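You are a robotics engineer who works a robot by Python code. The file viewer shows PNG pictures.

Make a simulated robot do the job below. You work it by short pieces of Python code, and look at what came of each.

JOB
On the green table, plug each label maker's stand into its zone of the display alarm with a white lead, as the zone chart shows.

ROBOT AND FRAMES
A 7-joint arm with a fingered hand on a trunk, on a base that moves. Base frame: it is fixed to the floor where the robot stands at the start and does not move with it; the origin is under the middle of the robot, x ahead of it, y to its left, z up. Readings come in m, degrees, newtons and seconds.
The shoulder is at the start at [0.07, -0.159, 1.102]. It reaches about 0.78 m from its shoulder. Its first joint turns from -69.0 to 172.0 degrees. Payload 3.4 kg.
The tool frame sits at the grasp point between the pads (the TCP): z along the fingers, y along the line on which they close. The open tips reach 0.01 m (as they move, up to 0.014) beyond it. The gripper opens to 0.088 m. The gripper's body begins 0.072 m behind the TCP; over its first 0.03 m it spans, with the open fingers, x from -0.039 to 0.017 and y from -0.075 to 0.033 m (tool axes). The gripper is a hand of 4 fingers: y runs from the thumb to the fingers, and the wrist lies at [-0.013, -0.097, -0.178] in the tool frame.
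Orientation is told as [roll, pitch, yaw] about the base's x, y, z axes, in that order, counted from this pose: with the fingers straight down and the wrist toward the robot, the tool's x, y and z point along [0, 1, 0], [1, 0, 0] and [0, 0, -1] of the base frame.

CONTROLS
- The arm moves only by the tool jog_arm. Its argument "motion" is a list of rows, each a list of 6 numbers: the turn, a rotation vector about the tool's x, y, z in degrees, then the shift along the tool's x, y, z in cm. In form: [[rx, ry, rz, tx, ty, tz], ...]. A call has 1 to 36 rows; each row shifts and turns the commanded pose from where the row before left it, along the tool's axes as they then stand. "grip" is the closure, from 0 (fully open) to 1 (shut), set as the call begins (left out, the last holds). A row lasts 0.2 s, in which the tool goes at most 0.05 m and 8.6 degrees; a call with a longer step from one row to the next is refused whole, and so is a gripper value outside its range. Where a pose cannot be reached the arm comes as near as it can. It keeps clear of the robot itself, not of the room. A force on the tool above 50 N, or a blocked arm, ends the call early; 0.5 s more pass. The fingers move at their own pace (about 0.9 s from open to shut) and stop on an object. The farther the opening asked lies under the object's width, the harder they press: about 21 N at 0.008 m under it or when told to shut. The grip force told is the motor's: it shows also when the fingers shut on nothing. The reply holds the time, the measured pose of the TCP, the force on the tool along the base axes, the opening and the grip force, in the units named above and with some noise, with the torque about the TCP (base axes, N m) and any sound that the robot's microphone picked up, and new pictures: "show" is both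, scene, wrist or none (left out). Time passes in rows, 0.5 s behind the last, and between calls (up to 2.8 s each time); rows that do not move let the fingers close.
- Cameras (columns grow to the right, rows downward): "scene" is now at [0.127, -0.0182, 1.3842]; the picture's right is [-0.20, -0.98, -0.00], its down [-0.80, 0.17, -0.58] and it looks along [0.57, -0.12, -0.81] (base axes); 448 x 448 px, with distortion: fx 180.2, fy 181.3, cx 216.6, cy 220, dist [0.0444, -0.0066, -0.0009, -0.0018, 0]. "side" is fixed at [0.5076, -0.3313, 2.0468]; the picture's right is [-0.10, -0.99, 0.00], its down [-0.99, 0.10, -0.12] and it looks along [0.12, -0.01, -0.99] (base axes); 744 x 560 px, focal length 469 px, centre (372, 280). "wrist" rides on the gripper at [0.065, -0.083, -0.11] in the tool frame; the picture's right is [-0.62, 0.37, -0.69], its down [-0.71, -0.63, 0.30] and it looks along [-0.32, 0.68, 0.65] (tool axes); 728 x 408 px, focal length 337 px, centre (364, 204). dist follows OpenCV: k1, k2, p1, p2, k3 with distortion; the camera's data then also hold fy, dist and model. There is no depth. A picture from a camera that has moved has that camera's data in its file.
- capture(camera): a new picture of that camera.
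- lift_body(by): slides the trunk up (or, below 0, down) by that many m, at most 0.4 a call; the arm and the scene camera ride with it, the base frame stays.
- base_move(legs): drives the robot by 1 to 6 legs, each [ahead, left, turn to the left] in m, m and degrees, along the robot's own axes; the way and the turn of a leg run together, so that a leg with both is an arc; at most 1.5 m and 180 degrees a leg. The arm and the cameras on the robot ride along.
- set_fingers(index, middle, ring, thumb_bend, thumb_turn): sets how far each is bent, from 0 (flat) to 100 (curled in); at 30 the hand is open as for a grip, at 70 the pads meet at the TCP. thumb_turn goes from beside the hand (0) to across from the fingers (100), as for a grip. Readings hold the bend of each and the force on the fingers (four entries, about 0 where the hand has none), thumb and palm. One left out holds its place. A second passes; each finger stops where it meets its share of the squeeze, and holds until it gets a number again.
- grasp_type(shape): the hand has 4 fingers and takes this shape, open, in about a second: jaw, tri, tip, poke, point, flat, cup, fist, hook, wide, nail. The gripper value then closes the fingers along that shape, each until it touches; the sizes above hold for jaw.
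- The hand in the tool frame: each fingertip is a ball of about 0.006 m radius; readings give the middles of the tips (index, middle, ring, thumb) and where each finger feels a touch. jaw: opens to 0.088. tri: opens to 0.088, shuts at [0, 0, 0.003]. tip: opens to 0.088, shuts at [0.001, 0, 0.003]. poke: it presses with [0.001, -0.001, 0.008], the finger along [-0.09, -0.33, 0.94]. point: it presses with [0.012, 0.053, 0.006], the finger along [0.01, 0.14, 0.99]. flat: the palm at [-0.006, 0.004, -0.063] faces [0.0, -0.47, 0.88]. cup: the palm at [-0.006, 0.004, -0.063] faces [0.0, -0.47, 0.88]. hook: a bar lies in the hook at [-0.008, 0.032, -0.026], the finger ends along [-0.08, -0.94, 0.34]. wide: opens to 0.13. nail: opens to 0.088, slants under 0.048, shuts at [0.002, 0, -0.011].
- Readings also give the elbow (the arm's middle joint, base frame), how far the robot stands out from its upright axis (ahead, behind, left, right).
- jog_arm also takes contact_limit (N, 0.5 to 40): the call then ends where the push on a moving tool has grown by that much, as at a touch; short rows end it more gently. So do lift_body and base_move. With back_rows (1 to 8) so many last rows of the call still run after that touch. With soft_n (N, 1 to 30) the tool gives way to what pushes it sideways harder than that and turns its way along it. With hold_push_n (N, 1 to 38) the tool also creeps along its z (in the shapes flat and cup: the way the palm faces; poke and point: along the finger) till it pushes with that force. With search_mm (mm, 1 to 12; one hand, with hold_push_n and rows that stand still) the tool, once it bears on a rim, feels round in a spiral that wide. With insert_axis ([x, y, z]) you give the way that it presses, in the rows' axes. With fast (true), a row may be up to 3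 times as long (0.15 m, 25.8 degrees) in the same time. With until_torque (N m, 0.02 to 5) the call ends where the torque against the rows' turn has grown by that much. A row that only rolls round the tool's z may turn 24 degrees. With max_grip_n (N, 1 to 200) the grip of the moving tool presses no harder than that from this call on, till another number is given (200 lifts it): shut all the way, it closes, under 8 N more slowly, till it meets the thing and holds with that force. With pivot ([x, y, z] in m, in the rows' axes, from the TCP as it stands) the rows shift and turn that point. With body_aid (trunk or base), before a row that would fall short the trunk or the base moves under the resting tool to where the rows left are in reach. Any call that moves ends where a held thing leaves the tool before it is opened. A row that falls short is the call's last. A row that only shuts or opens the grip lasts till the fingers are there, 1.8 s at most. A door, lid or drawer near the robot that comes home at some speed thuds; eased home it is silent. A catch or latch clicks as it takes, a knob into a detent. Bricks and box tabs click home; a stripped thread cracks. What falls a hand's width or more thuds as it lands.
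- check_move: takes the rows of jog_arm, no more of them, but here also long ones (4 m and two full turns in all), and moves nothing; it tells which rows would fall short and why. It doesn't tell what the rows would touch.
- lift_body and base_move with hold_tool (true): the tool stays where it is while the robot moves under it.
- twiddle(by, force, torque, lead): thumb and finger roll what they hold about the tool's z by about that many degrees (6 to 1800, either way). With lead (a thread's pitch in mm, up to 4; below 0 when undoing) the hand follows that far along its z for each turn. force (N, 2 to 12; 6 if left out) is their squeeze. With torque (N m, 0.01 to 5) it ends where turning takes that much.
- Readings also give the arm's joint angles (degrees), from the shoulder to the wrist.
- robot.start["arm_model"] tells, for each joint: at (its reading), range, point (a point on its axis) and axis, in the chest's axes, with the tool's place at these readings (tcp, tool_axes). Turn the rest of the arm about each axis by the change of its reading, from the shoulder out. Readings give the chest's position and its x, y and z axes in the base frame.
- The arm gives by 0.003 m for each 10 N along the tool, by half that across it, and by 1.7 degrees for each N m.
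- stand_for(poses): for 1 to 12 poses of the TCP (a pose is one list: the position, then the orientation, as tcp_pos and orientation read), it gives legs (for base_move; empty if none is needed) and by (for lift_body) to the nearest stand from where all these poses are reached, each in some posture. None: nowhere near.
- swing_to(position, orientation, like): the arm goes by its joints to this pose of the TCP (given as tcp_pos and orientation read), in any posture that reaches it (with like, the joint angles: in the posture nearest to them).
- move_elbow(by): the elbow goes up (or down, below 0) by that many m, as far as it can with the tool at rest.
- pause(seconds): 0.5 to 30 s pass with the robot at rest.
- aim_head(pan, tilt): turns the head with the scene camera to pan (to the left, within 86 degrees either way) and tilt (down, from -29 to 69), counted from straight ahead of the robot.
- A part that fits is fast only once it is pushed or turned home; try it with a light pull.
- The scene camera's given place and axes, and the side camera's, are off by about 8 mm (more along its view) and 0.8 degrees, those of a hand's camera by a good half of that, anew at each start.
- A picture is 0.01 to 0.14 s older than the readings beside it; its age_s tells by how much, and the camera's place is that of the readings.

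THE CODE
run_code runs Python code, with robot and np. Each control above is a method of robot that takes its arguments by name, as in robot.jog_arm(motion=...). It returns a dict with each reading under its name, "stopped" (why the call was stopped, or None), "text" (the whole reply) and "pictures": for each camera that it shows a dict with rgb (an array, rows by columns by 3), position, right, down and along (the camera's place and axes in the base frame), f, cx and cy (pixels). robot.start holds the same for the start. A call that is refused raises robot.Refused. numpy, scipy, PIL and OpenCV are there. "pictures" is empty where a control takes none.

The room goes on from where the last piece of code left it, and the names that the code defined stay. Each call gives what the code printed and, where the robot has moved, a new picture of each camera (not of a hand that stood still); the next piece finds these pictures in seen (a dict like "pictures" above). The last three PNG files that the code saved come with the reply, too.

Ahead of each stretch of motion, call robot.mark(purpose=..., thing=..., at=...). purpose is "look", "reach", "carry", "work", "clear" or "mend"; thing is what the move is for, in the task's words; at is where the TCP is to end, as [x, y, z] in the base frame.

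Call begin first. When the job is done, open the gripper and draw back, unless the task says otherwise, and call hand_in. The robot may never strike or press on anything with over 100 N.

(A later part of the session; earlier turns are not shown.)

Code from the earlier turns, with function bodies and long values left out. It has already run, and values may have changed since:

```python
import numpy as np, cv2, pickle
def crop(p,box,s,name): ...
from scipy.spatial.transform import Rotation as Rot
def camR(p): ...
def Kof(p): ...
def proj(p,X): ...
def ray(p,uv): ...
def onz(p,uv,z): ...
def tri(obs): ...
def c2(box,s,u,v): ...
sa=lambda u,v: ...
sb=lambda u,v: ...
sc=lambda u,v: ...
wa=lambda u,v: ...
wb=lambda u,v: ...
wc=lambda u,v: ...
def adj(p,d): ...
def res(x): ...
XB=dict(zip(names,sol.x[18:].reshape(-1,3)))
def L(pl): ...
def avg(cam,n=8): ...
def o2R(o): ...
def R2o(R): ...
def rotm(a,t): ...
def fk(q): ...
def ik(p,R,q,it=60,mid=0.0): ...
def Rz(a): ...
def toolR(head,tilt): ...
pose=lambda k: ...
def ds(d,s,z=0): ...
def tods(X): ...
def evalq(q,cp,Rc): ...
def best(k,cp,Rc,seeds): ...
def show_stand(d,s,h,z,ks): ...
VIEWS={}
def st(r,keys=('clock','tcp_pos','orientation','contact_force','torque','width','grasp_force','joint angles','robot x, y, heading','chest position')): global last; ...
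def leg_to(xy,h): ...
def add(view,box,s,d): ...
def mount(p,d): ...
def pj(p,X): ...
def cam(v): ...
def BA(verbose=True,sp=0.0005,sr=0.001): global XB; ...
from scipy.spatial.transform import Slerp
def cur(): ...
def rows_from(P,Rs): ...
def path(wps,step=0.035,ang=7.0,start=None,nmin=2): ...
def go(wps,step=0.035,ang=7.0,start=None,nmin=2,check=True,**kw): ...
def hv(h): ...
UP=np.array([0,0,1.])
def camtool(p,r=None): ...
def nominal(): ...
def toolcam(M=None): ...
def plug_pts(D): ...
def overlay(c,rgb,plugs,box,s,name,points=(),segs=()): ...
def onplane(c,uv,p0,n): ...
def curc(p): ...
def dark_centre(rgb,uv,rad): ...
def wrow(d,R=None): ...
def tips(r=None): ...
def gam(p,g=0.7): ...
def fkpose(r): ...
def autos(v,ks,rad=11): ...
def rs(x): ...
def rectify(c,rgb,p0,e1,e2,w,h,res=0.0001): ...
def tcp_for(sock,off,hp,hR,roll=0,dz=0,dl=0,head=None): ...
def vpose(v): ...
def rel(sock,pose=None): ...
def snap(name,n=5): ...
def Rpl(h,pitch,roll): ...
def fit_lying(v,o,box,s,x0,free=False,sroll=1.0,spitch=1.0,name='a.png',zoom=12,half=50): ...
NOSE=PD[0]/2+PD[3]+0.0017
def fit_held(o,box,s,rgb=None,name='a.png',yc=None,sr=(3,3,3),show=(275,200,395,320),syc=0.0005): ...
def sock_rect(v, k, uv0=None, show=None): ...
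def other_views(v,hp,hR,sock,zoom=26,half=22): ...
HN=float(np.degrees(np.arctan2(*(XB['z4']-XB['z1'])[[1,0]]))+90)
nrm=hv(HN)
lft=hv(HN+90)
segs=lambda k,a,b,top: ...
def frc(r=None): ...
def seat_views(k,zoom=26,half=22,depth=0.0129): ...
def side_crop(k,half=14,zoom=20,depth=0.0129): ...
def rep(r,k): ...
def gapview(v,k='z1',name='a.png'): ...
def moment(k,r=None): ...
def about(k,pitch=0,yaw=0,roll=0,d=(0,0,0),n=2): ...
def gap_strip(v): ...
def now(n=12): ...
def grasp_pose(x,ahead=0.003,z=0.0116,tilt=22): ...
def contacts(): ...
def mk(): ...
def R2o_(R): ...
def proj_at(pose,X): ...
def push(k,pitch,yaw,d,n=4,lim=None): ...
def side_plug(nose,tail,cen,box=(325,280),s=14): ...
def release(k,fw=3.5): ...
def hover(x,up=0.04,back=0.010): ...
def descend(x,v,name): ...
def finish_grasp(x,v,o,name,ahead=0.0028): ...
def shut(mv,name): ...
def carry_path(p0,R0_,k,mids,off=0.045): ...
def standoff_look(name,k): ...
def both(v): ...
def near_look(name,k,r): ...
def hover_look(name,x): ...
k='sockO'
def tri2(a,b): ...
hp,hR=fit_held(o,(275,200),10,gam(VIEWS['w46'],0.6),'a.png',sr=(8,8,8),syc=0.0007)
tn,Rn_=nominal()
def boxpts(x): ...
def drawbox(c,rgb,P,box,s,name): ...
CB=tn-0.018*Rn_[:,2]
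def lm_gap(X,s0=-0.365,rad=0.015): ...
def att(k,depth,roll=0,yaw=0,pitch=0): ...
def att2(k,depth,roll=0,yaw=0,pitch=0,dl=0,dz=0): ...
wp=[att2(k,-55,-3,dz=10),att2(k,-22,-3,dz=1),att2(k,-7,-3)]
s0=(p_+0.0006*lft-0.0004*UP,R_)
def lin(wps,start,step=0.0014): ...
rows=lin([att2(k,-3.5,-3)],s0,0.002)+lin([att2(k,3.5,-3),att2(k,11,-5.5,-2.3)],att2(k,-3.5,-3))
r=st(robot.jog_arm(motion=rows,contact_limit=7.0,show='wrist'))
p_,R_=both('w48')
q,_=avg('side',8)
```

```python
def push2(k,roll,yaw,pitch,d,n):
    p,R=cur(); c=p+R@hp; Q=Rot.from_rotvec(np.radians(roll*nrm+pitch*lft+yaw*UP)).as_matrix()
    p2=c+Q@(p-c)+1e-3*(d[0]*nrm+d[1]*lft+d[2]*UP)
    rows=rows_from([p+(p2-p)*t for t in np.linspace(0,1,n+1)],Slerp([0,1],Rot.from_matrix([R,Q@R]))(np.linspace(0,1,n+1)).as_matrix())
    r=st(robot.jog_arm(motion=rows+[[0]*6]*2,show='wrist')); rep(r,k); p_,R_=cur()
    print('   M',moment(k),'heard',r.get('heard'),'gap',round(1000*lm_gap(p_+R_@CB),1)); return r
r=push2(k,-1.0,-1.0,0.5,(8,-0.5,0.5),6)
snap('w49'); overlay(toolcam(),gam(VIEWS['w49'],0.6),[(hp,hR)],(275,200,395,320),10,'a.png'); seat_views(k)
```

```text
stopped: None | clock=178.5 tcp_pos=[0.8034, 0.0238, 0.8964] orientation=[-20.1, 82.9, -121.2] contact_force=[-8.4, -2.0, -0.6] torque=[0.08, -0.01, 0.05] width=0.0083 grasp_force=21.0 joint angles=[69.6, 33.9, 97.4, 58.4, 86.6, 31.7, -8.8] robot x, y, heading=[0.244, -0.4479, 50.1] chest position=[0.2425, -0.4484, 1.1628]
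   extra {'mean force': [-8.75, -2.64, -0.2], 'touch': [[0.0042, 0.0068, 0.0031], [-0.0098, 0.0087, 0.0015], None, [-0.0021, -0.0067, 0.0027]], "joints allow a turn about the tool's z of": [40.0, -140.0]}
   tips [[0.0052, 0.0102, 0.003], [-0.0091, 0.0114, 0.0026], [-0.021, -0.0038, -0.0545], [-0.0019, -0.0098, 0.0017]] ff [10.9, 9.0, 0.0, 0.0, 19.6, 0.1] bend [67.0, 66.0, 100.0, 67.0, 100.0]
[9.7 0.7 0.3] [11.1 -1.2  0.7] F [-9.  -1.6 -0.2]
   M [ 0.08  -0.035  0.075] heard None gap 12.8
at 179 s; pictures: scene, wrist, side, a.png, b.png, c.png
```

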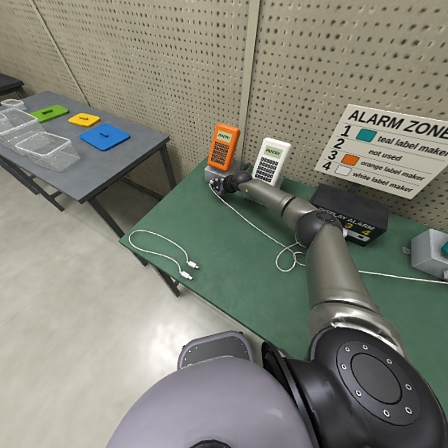

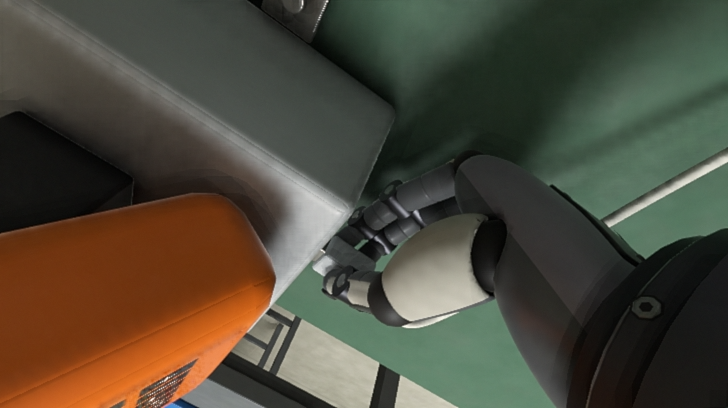

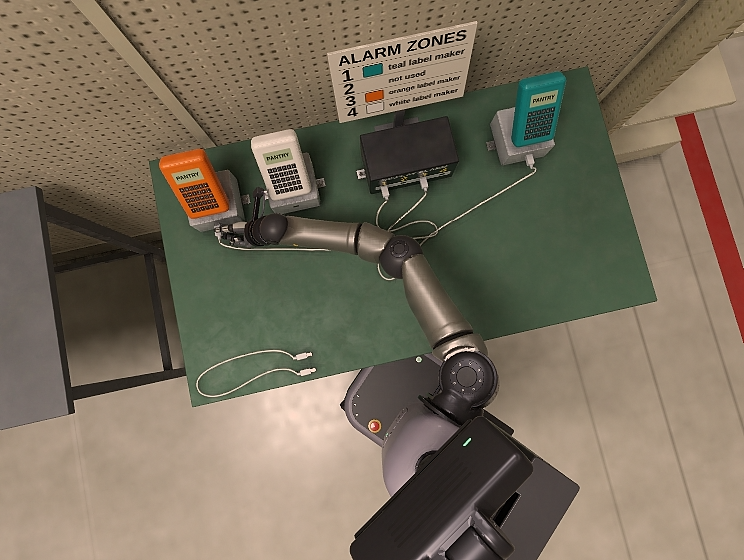

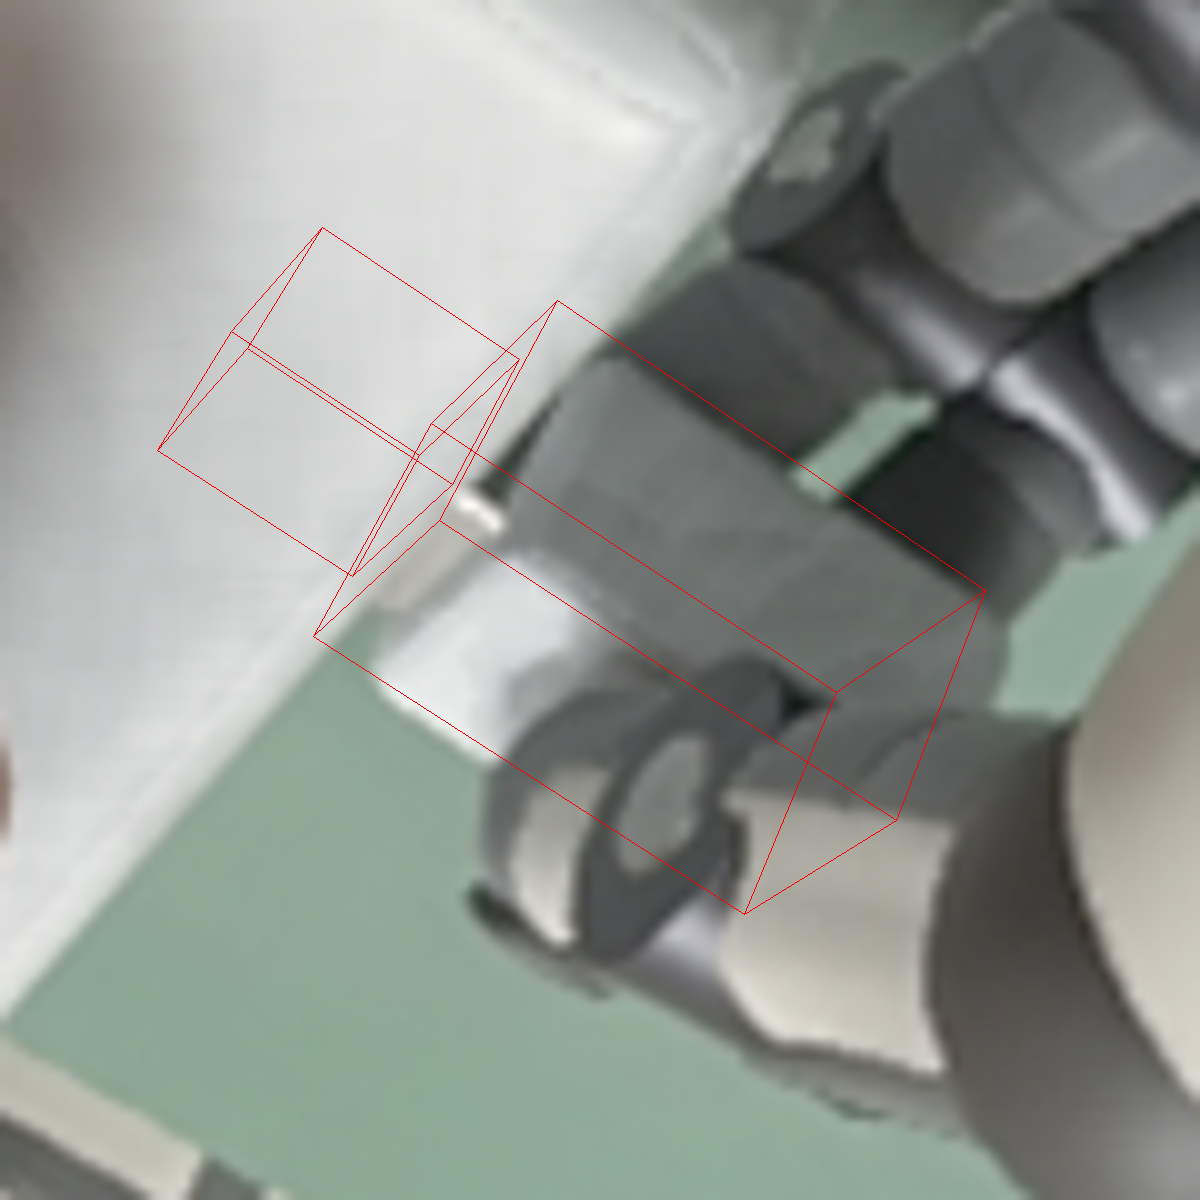

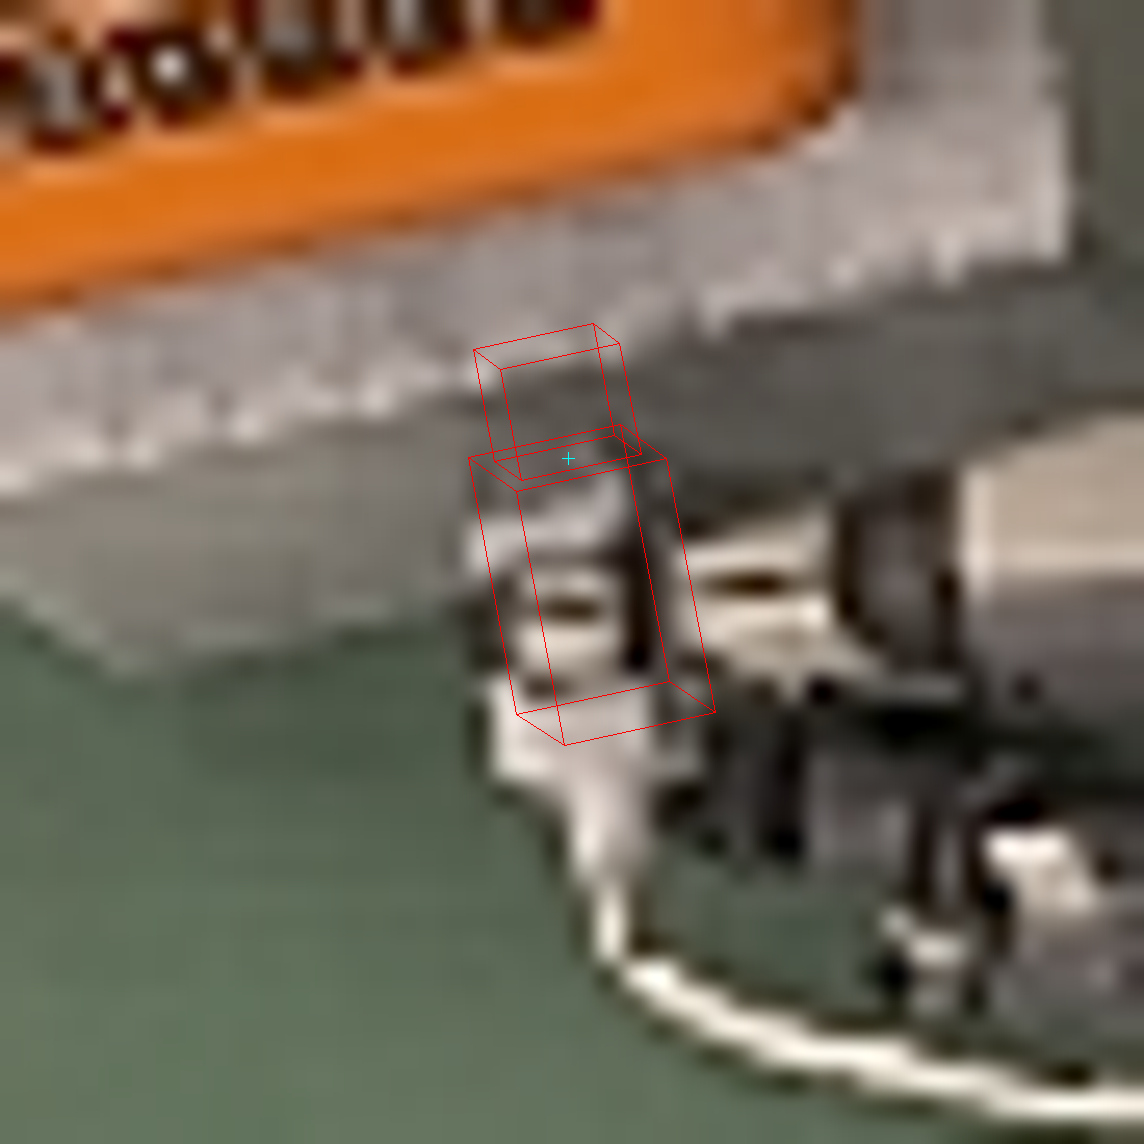

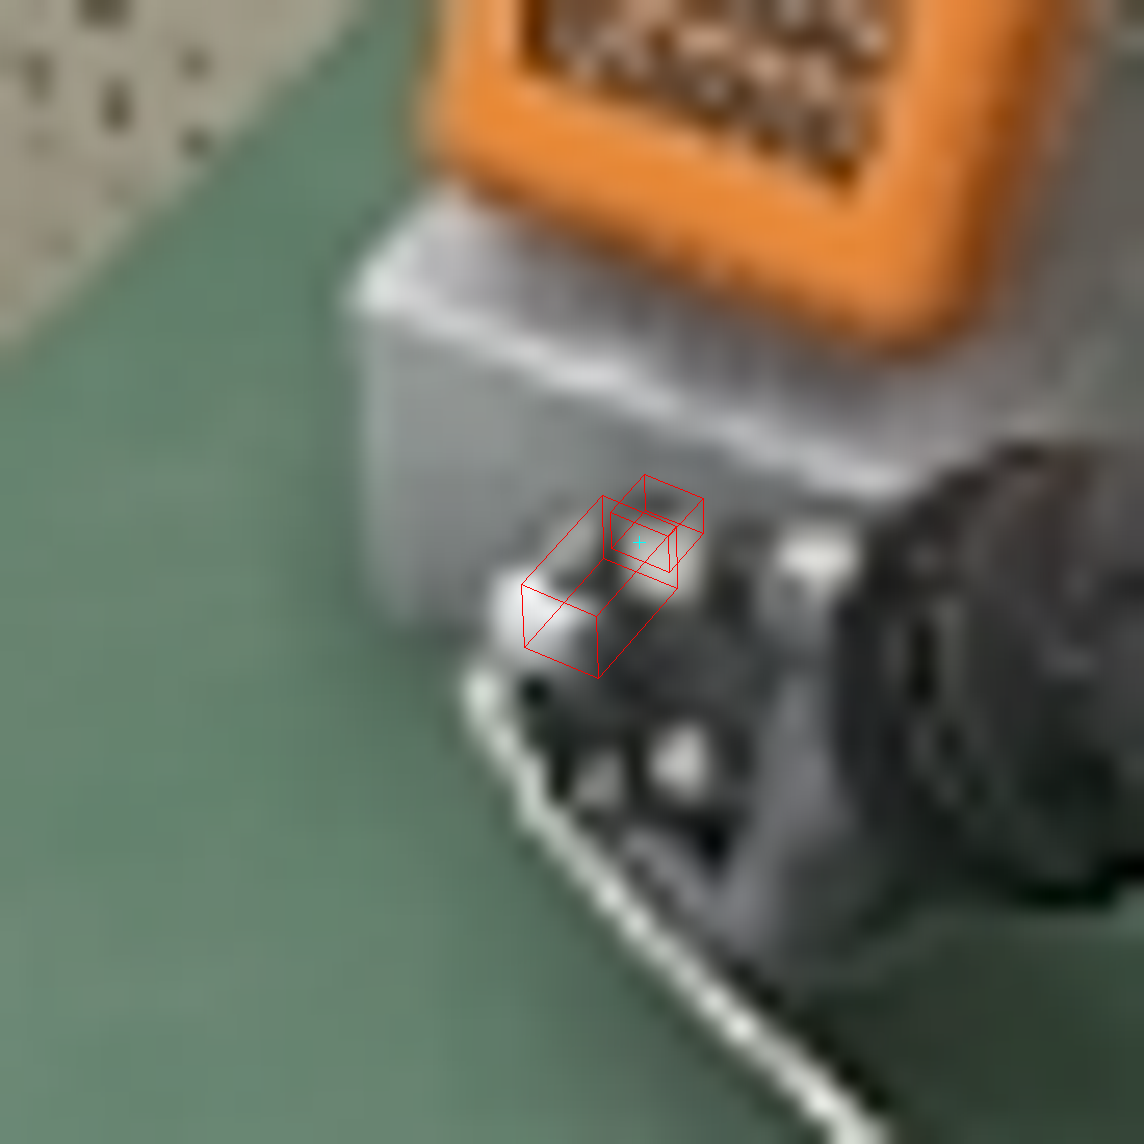

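```python
r=push2(k,0,0,1.0,(9,-1.4,0.8),7)
snap('w50'); overlay(toolcam(),gam(VIEWS['w50'],0.6),[(hp,hR)],(275,200,395,320),10,'a.png'); seat_views(k)
q,_=avg('side',8); crop(gam(q,0.7),(205,165,305,255),11,'c.png')
```

```text
stopped: None | clock=181.0 tcp_pos=[0.8086, 0.0218, 0.8956] orientation=[-26.3, 82.0, -127.5] contact_force=[-15.2, -2.8, -1.2] torque=[0.05, 0.13, 0.05] width=0.0084 grasp_force=21.2 joint angles=[69.4, 32.8, 98.7, 55.5, 89.8, 33.3, -12.3] robot x, y, heading=[0.244, -0.4478, 50.1] chest position=[0.2424, -0.4494, 1.1645]
   extra {'mean force': [-15.95, -3.41, -1.01], 'touch': [[0.0068, 0.0071, 0.0031], [-0.0099, 0.0087, 0.0028], None, [-0.0055, -0.006, 0.0018]], "joints allow a turn about the tool's z of": [40.0, -140.0]}
   tips [[0.0073, 0.0104, 0.0025], [-0.0091, 0.0118, 0.0032], [-0.021, -0.0038, -0.0545], [-0.0048, -0.0096, 0.0024]] ff [10.9, 10.5, 0.1, 0.0, 20.9, 0.0] bend [66.0, 65.0, 100.0, 67.0, 100.0]
[14.6 -2.  -1.1] [14.4 -2.  -0.6] F [-16.2  -1.5  -1. ]
   M [0.07  0.098 0.014] heard None gap 7.0
at 181 s; pictures: scene, wrist, side, a.png, b.png, c.png
```

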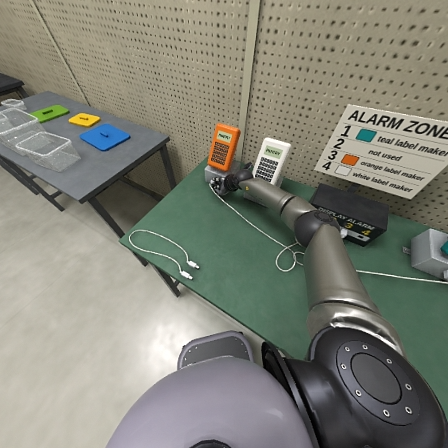

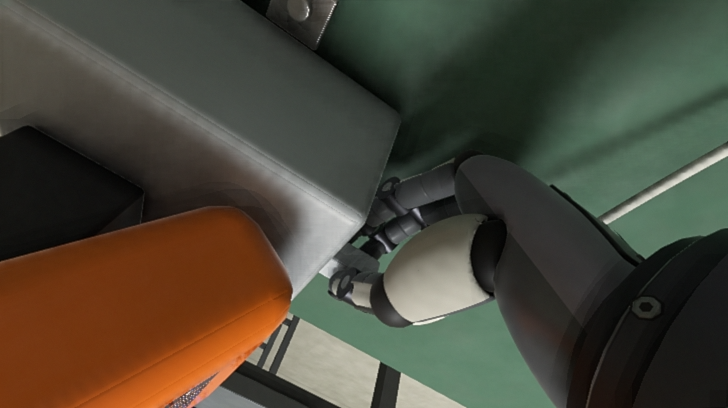

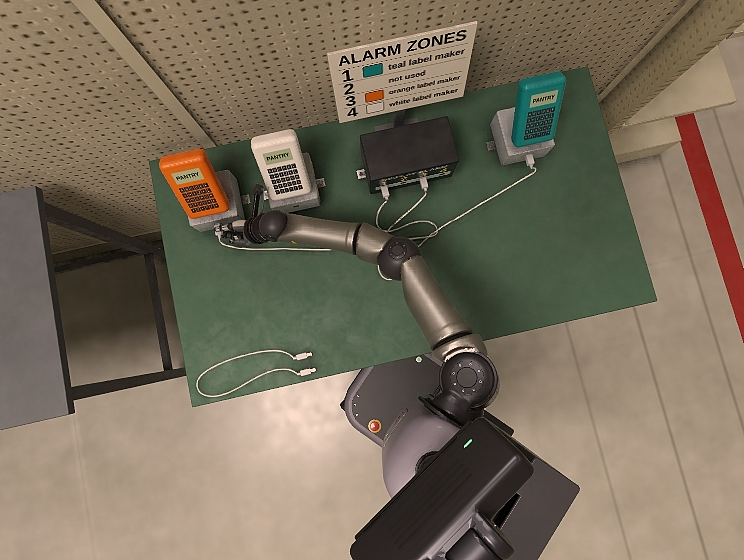

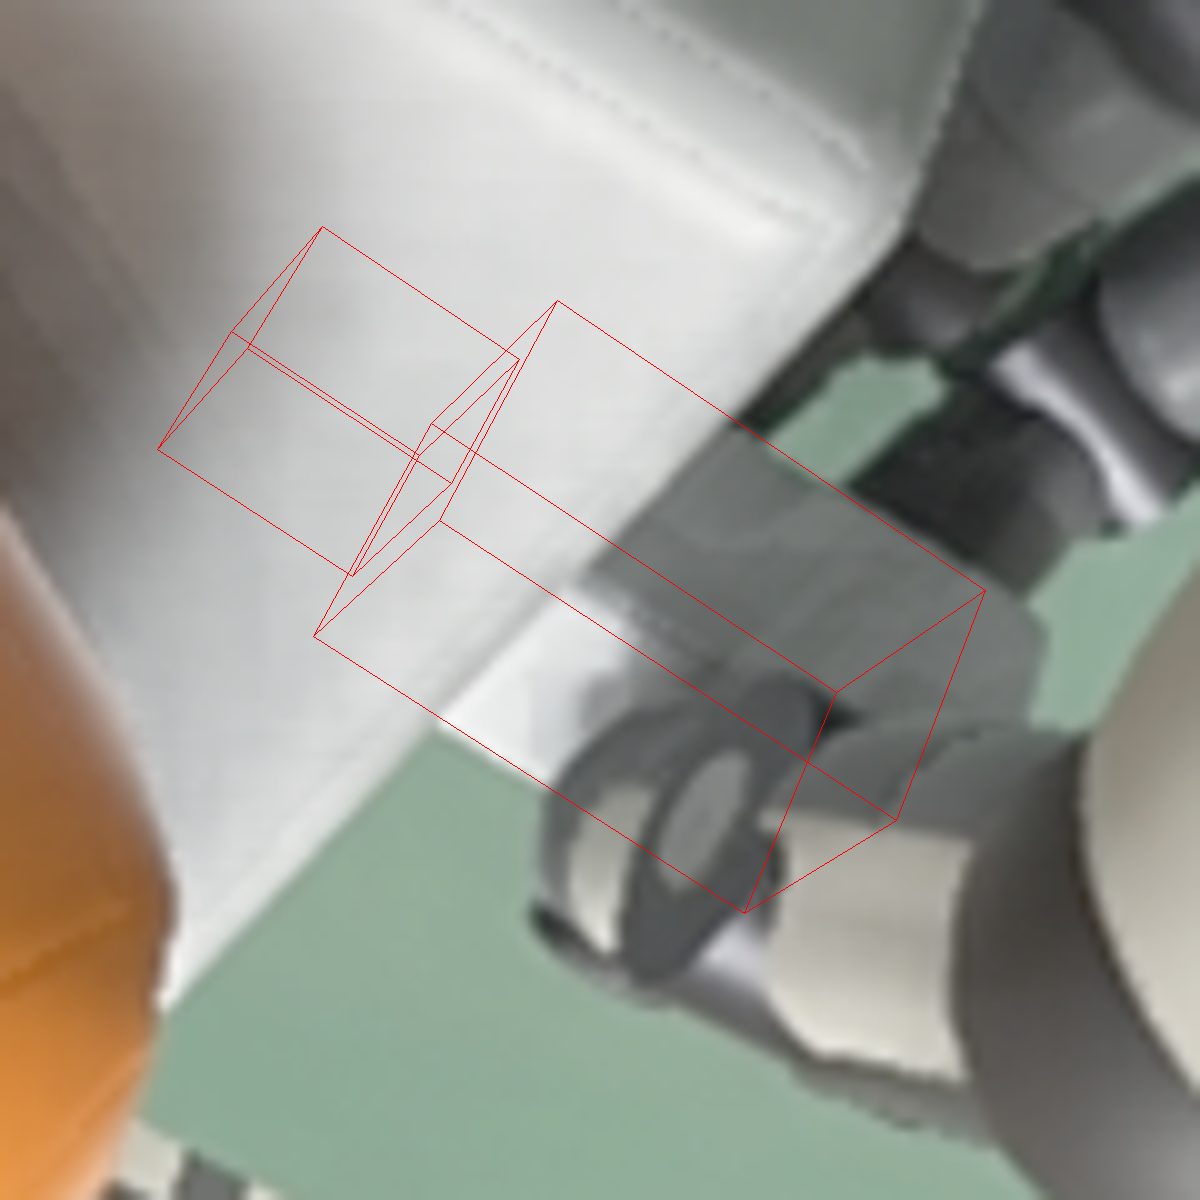

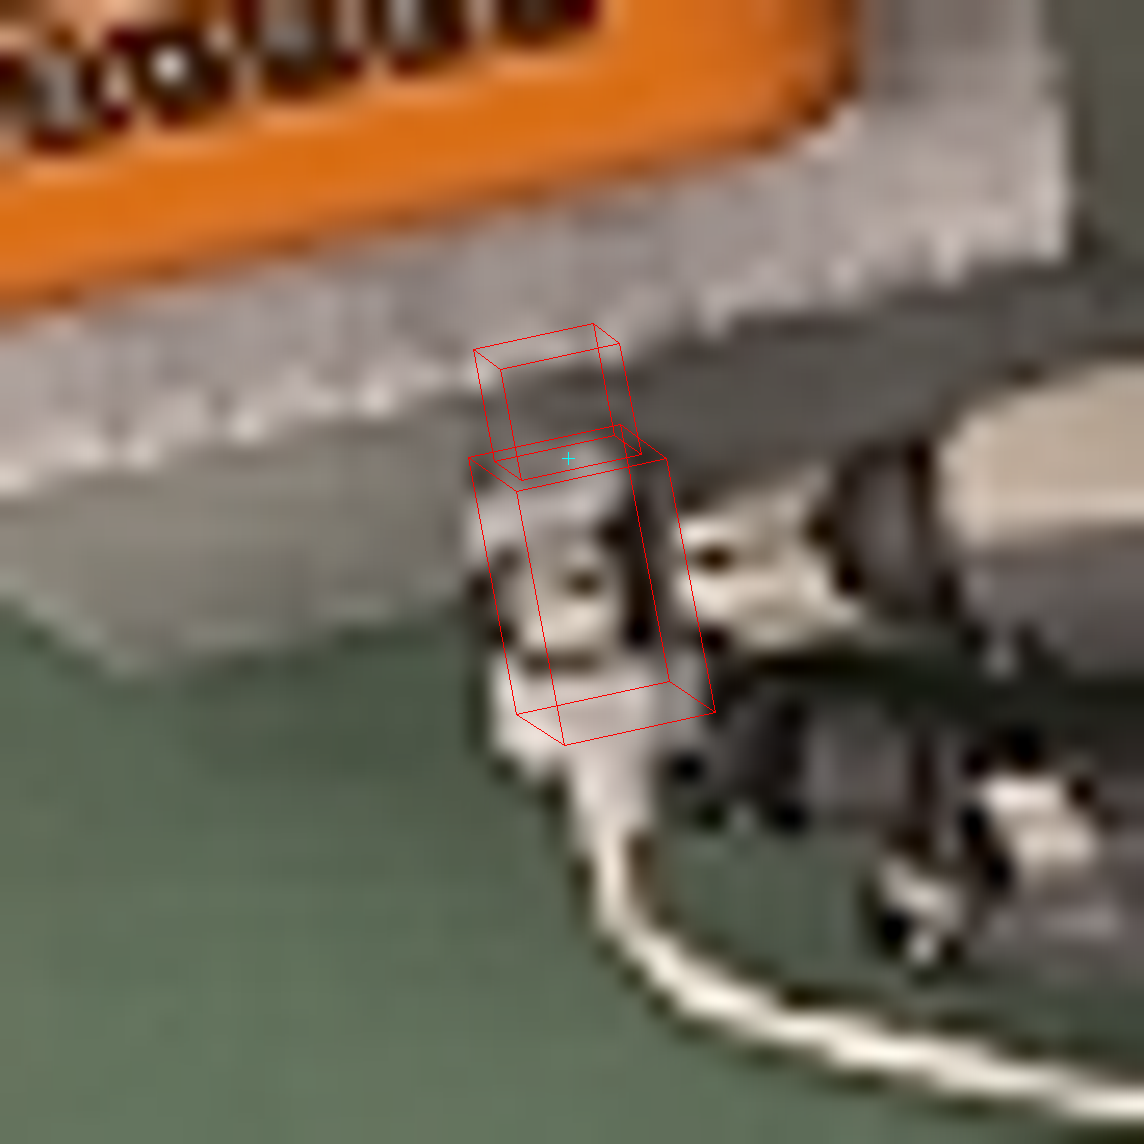

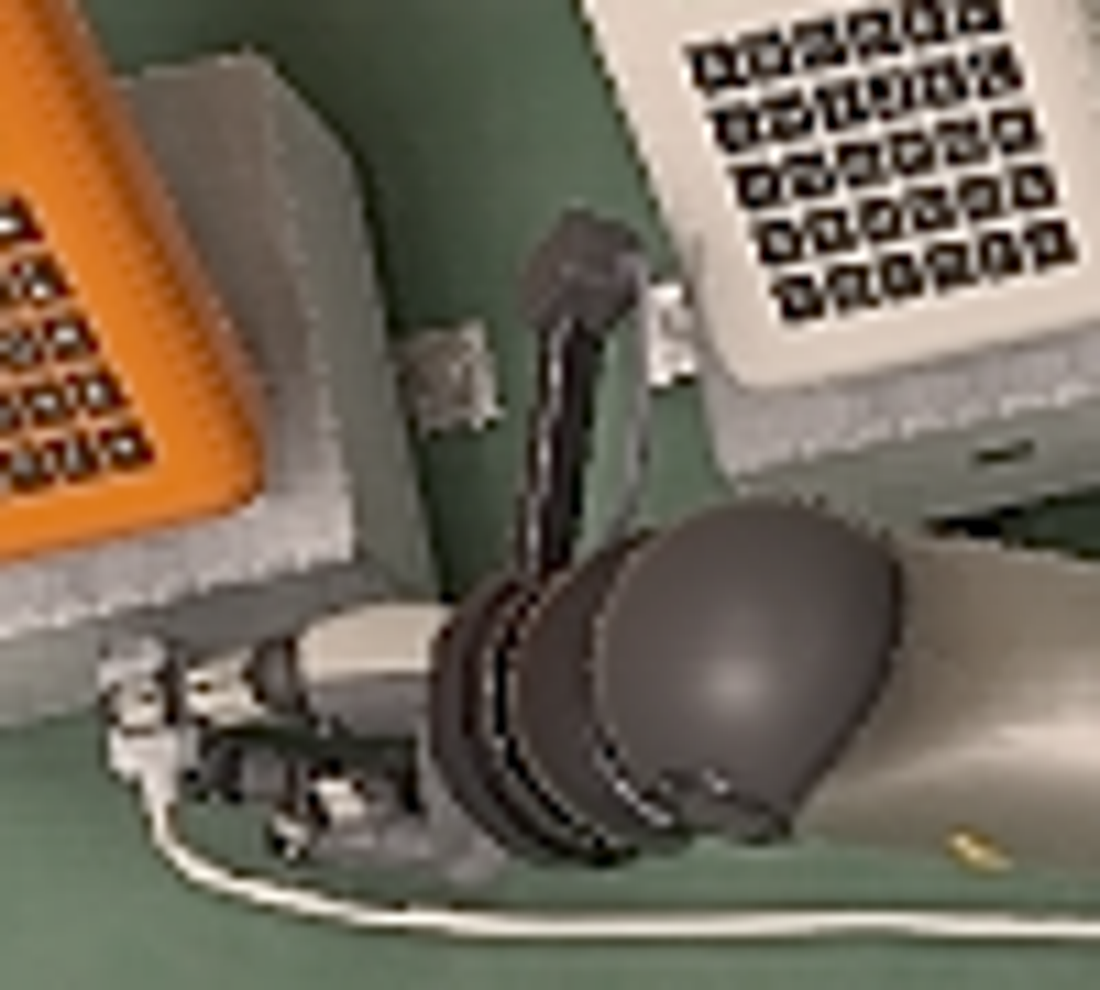

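```python
hpN=np.array([0.0026,0,0.0042]); hRN=toolR(0,29).T@Rot.from_euler('z',3,degrees=True).as_matrix()
pN,RN=tcp_for(XB[k],-0.0097,hpN,hRN,roll=88); print('gap',lm_gap(pN+RN@CB))
robot.mark(purpose='mend',thing="regrip the plug in the orange label maker's stand, with room for the hand camera",at=pN.round(4).tolist())
r=push2(k,0.5,0,-0.5,(-11,0.3,-0.6),4)
snap('w51'); overlay(toolcam(),gam(VIEWS['w51'],0.6),[(hp,hR)],(275,200,395,320),10,'a.png'); seat_views(k)
```

```text
gap 0.026091946915560542
stopped: None | clock=182.9 tcp_pos=[0.8061, 0.0209, 0.896] orientation=[-25.3, 82.6, -126.9] contact_force=[-2.9, 0.7, 0.5] torque=[0.01, -0.03, 0.04] width=0.0083 grasp_force=20.8 joint angles=[69.8, 34.2, 97.2, 58.9, 86.6, 31.8, -7.6] robot x, y, heading=[0.2441, -0.4478, 50.1] chest position=[0.2434, -0.4488, 1.1636]
   extra {'mean force': [-2.59, 0.88, 0.41], 'touch': [[0.0067, 0.0068, 0.0028], [-0.008, 0.0081, 0.0038], None, [-0.0011, -0.0068, 0.0019]], "joints allow a turn about the tool's z of": [40.0, -150.0]}
   tips [[0.0076, 0.0111, 0.0038], [-0.0075, 0.0124, 0.0033], [-0.021, -0.0038, -0.0545], [-0.0018, -0.01, 0.0021]] ff [10.0, 9.1, 0.0, 0.0, 19.8, 0.0] bend [65.0, 65.0, 100.0, 67.0, 100.0]
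[12.1 -2.7 -0.5] [11.1 -1.6 -0.5] F [-2.5  1.2  0.4]
   M [ 0.003 -0.025  0.006] heard None gap 8.0
at 183 s; pictures: scene, wrist, side, a.png, b.png, c.png
```

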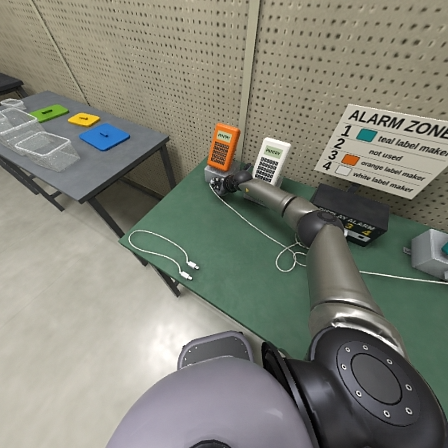

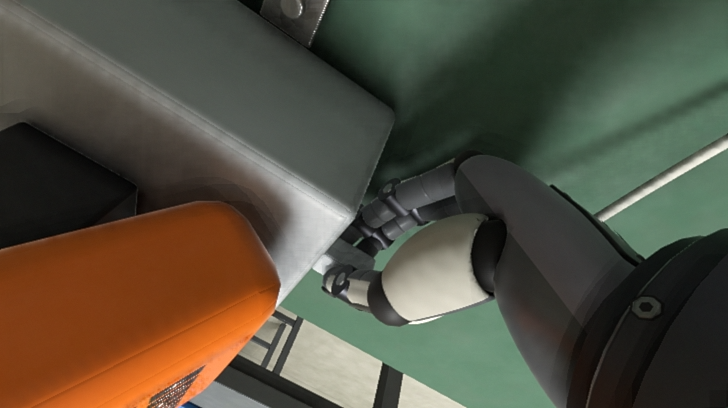

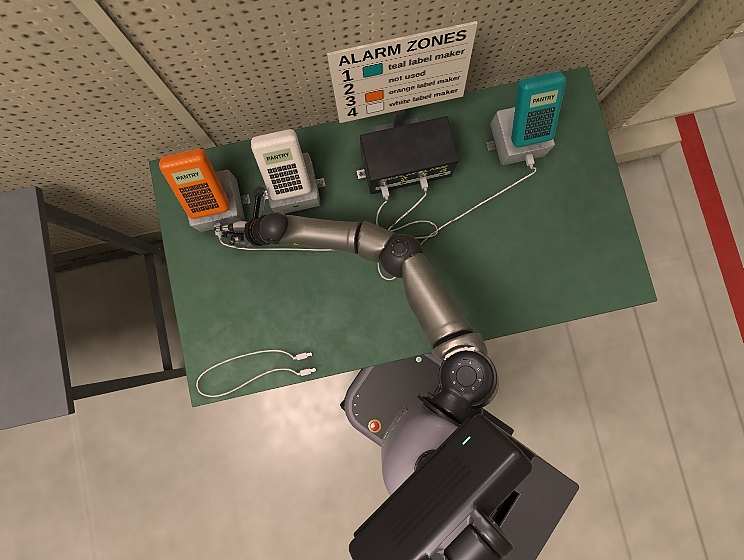

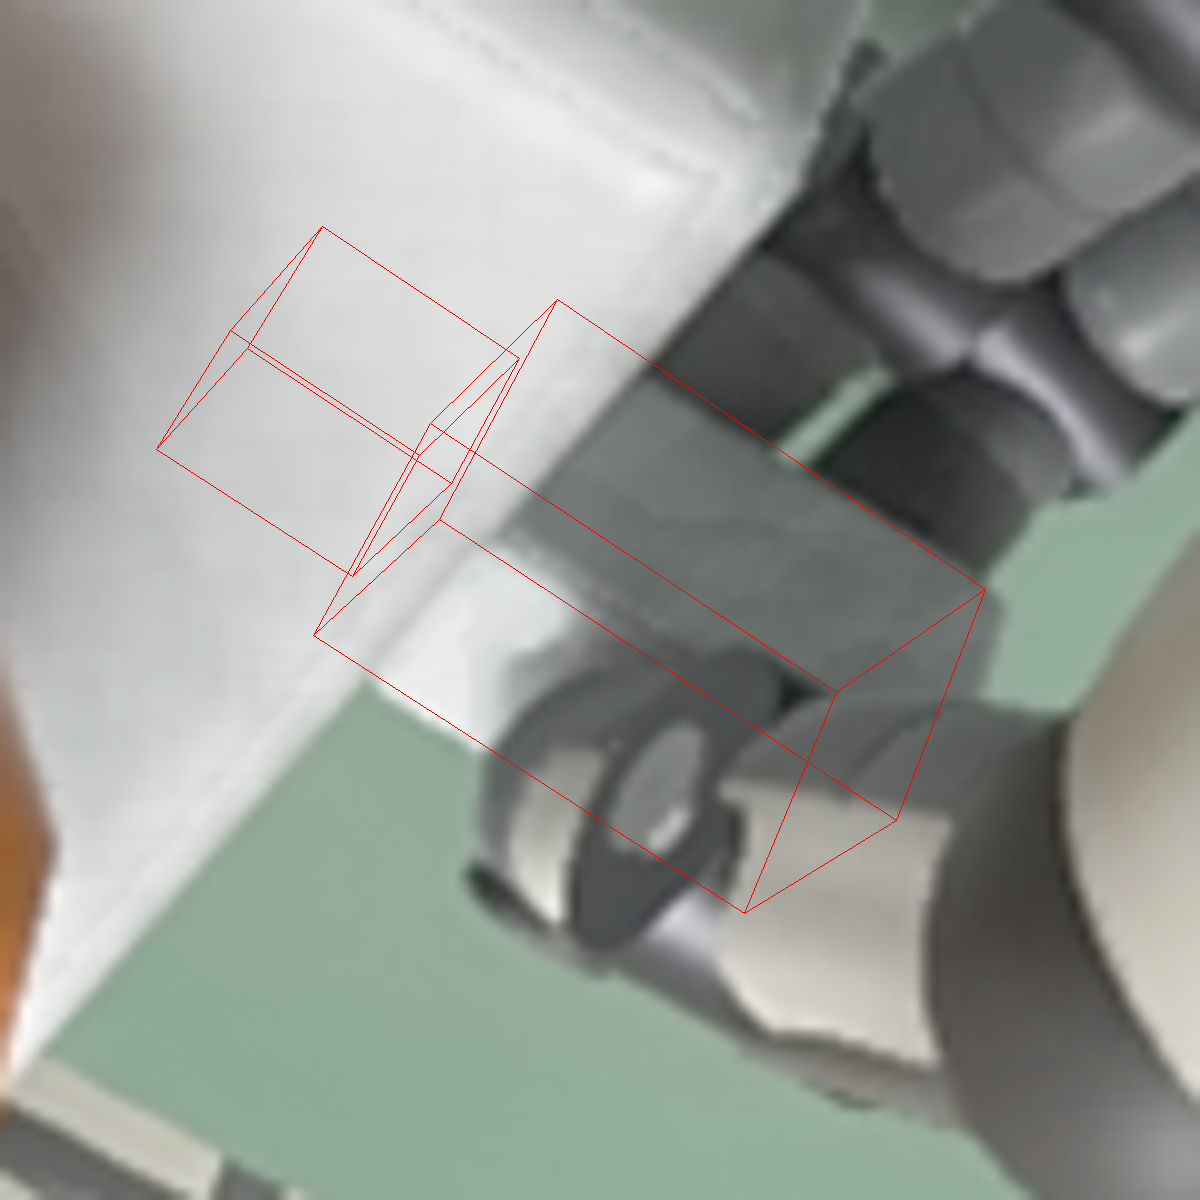

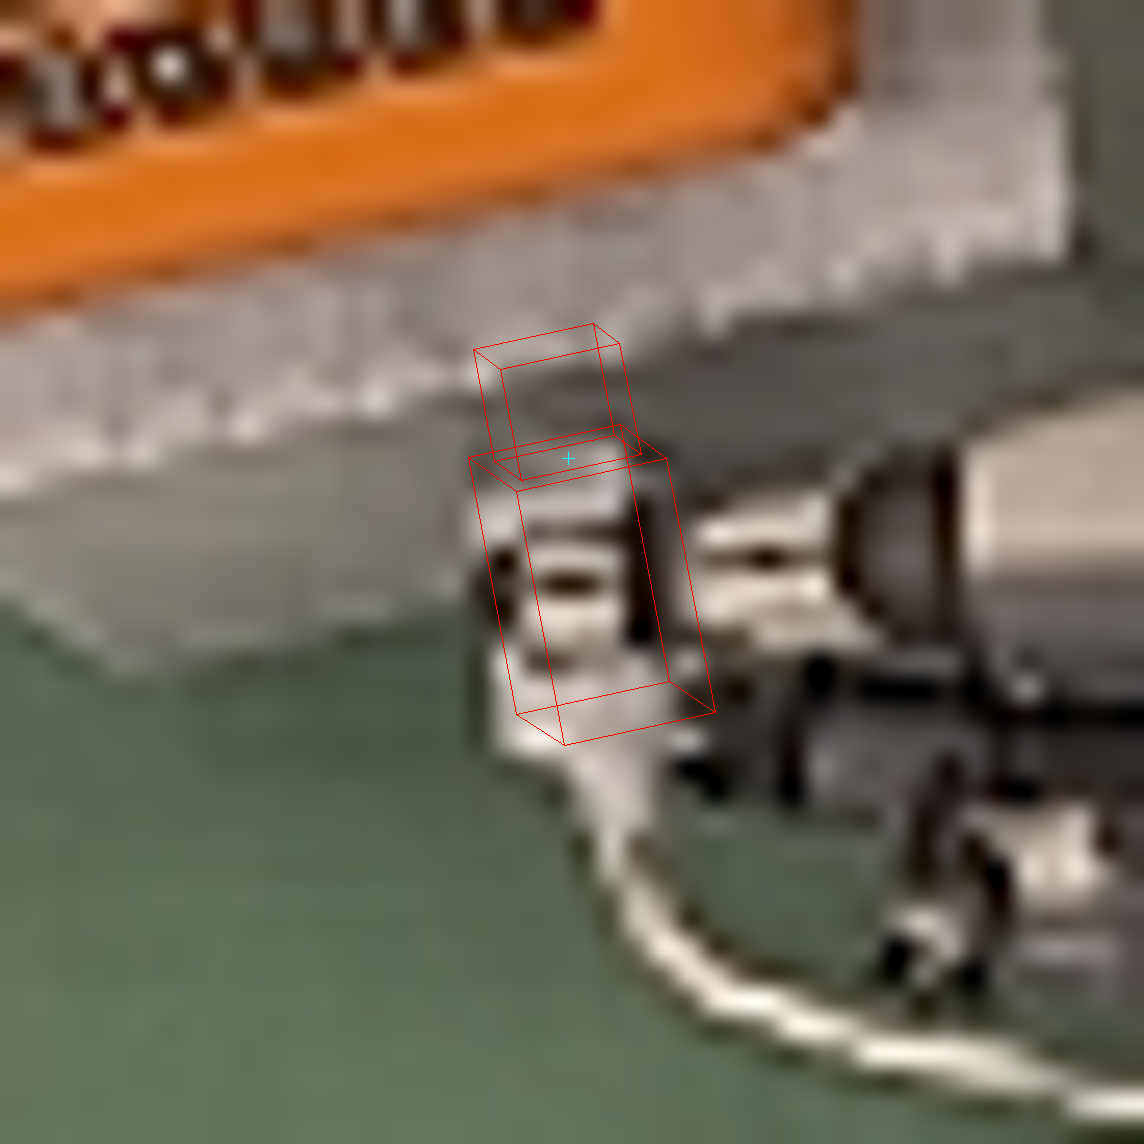

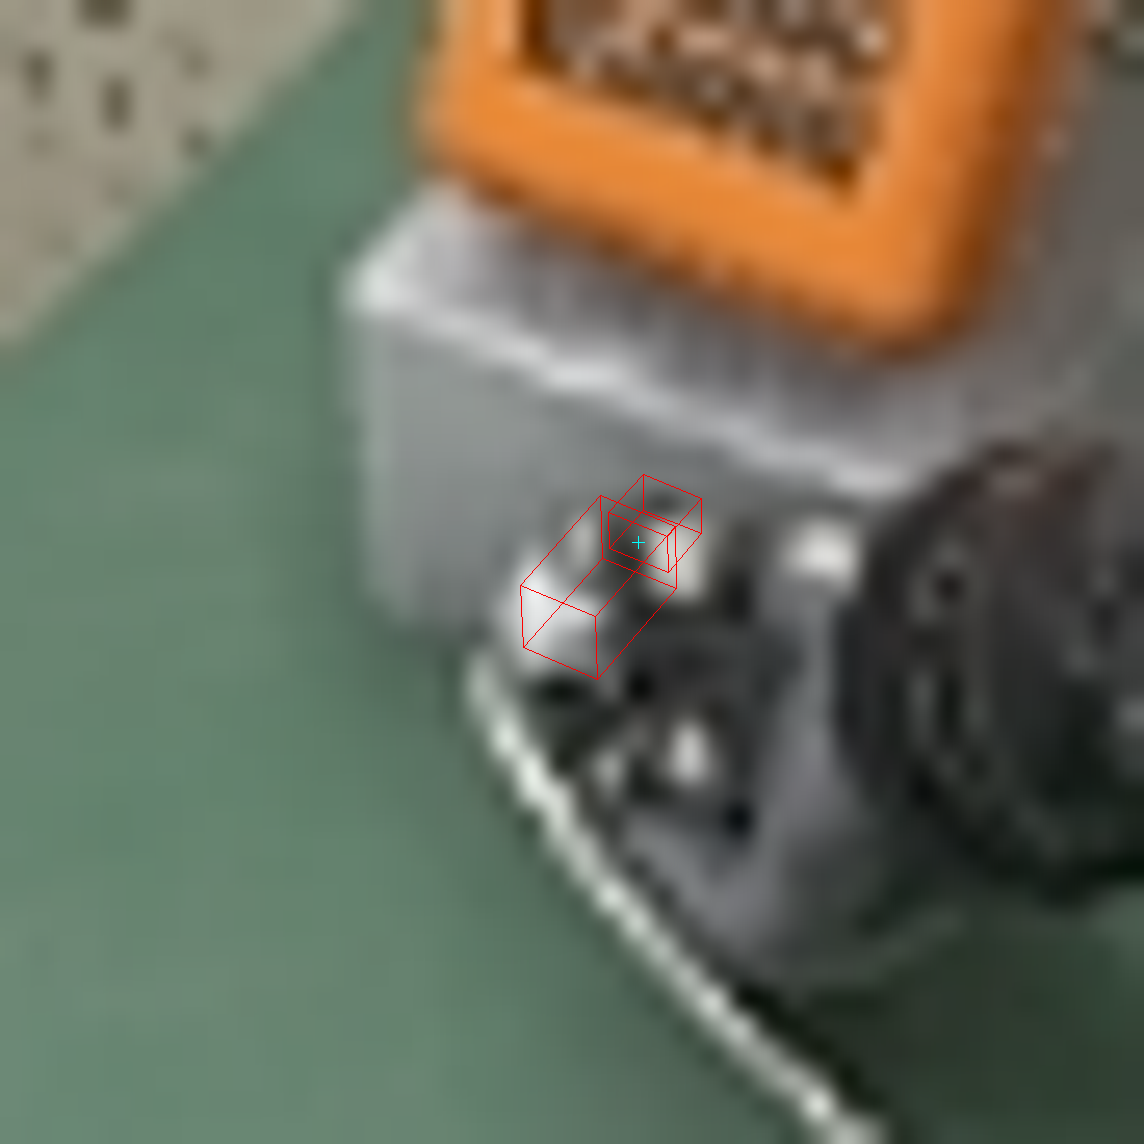

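```python
pN,RN=tcp_for(XB[k],-0.0102,hpN,hRN,roll=88,dl=0.0004)
s0=both('w51'); print((1000*(pN-s0[0])).round(1))
rows=[[0]*6]+path([(pN,RN)],0.01,4,s0)
r=st(robot.jog_arm(motion=rows,grip=0.8,show='wrist')); tips()
snap('w52'); p_,R_=both('w52'); print('err',(1000*(p_-pN)).round(1))
Rs_=Rz(HN)@Rot.from_euler('x',90,degrees=True).as_matrix()
overlay(cam('w52'),gam(VIEWS['w52'],0.6),[(XB[k]-(NOSE-0.0102)*nrm,Rs_)],(275,200,395,320),10,'a.png'); seat_views(k,depth=0.0102)
```

```text
[-3.5  1.3 -0.6]
stopped: None | clock=184.9 tcp_pos=[0.8036, 0.0212, 0.8943] orientation=[-27.1, 86.6, -139.0] contact_force=[0.5, -0.1, -0.7] torque=[0.0, 0.0, 0.02] width=0.017 grasp_force=0.1 joint angles=[70.1, 34.9, 92.4, 66.3, 56.8, 27.7, 29.7] robot x, y, heading=[0.2441, -0.4479, 50.1] chest position=[0.2439, -0.449, 1.1636]
   extra {"joints allow a turn about the tool's z of": [80.0, -140.0]}
   tips [[0.0065, 0.0153, 0.0045], [-0.0067, 0.0147, 0.0031], [-0.0204, -0.0062, -0.0458], [0.0003, -0.0161, 0.003]] ff [0.0, 0.0, 0.0, 0.0, 0.0, 0.1] bend [61.0, 62.0, 95.0, 62.0, 100.0]
err [ 1.6 -0.5 -0.8]
at 185 s; pictures: scene, wrist, side, a.png, b.png, c.png
```

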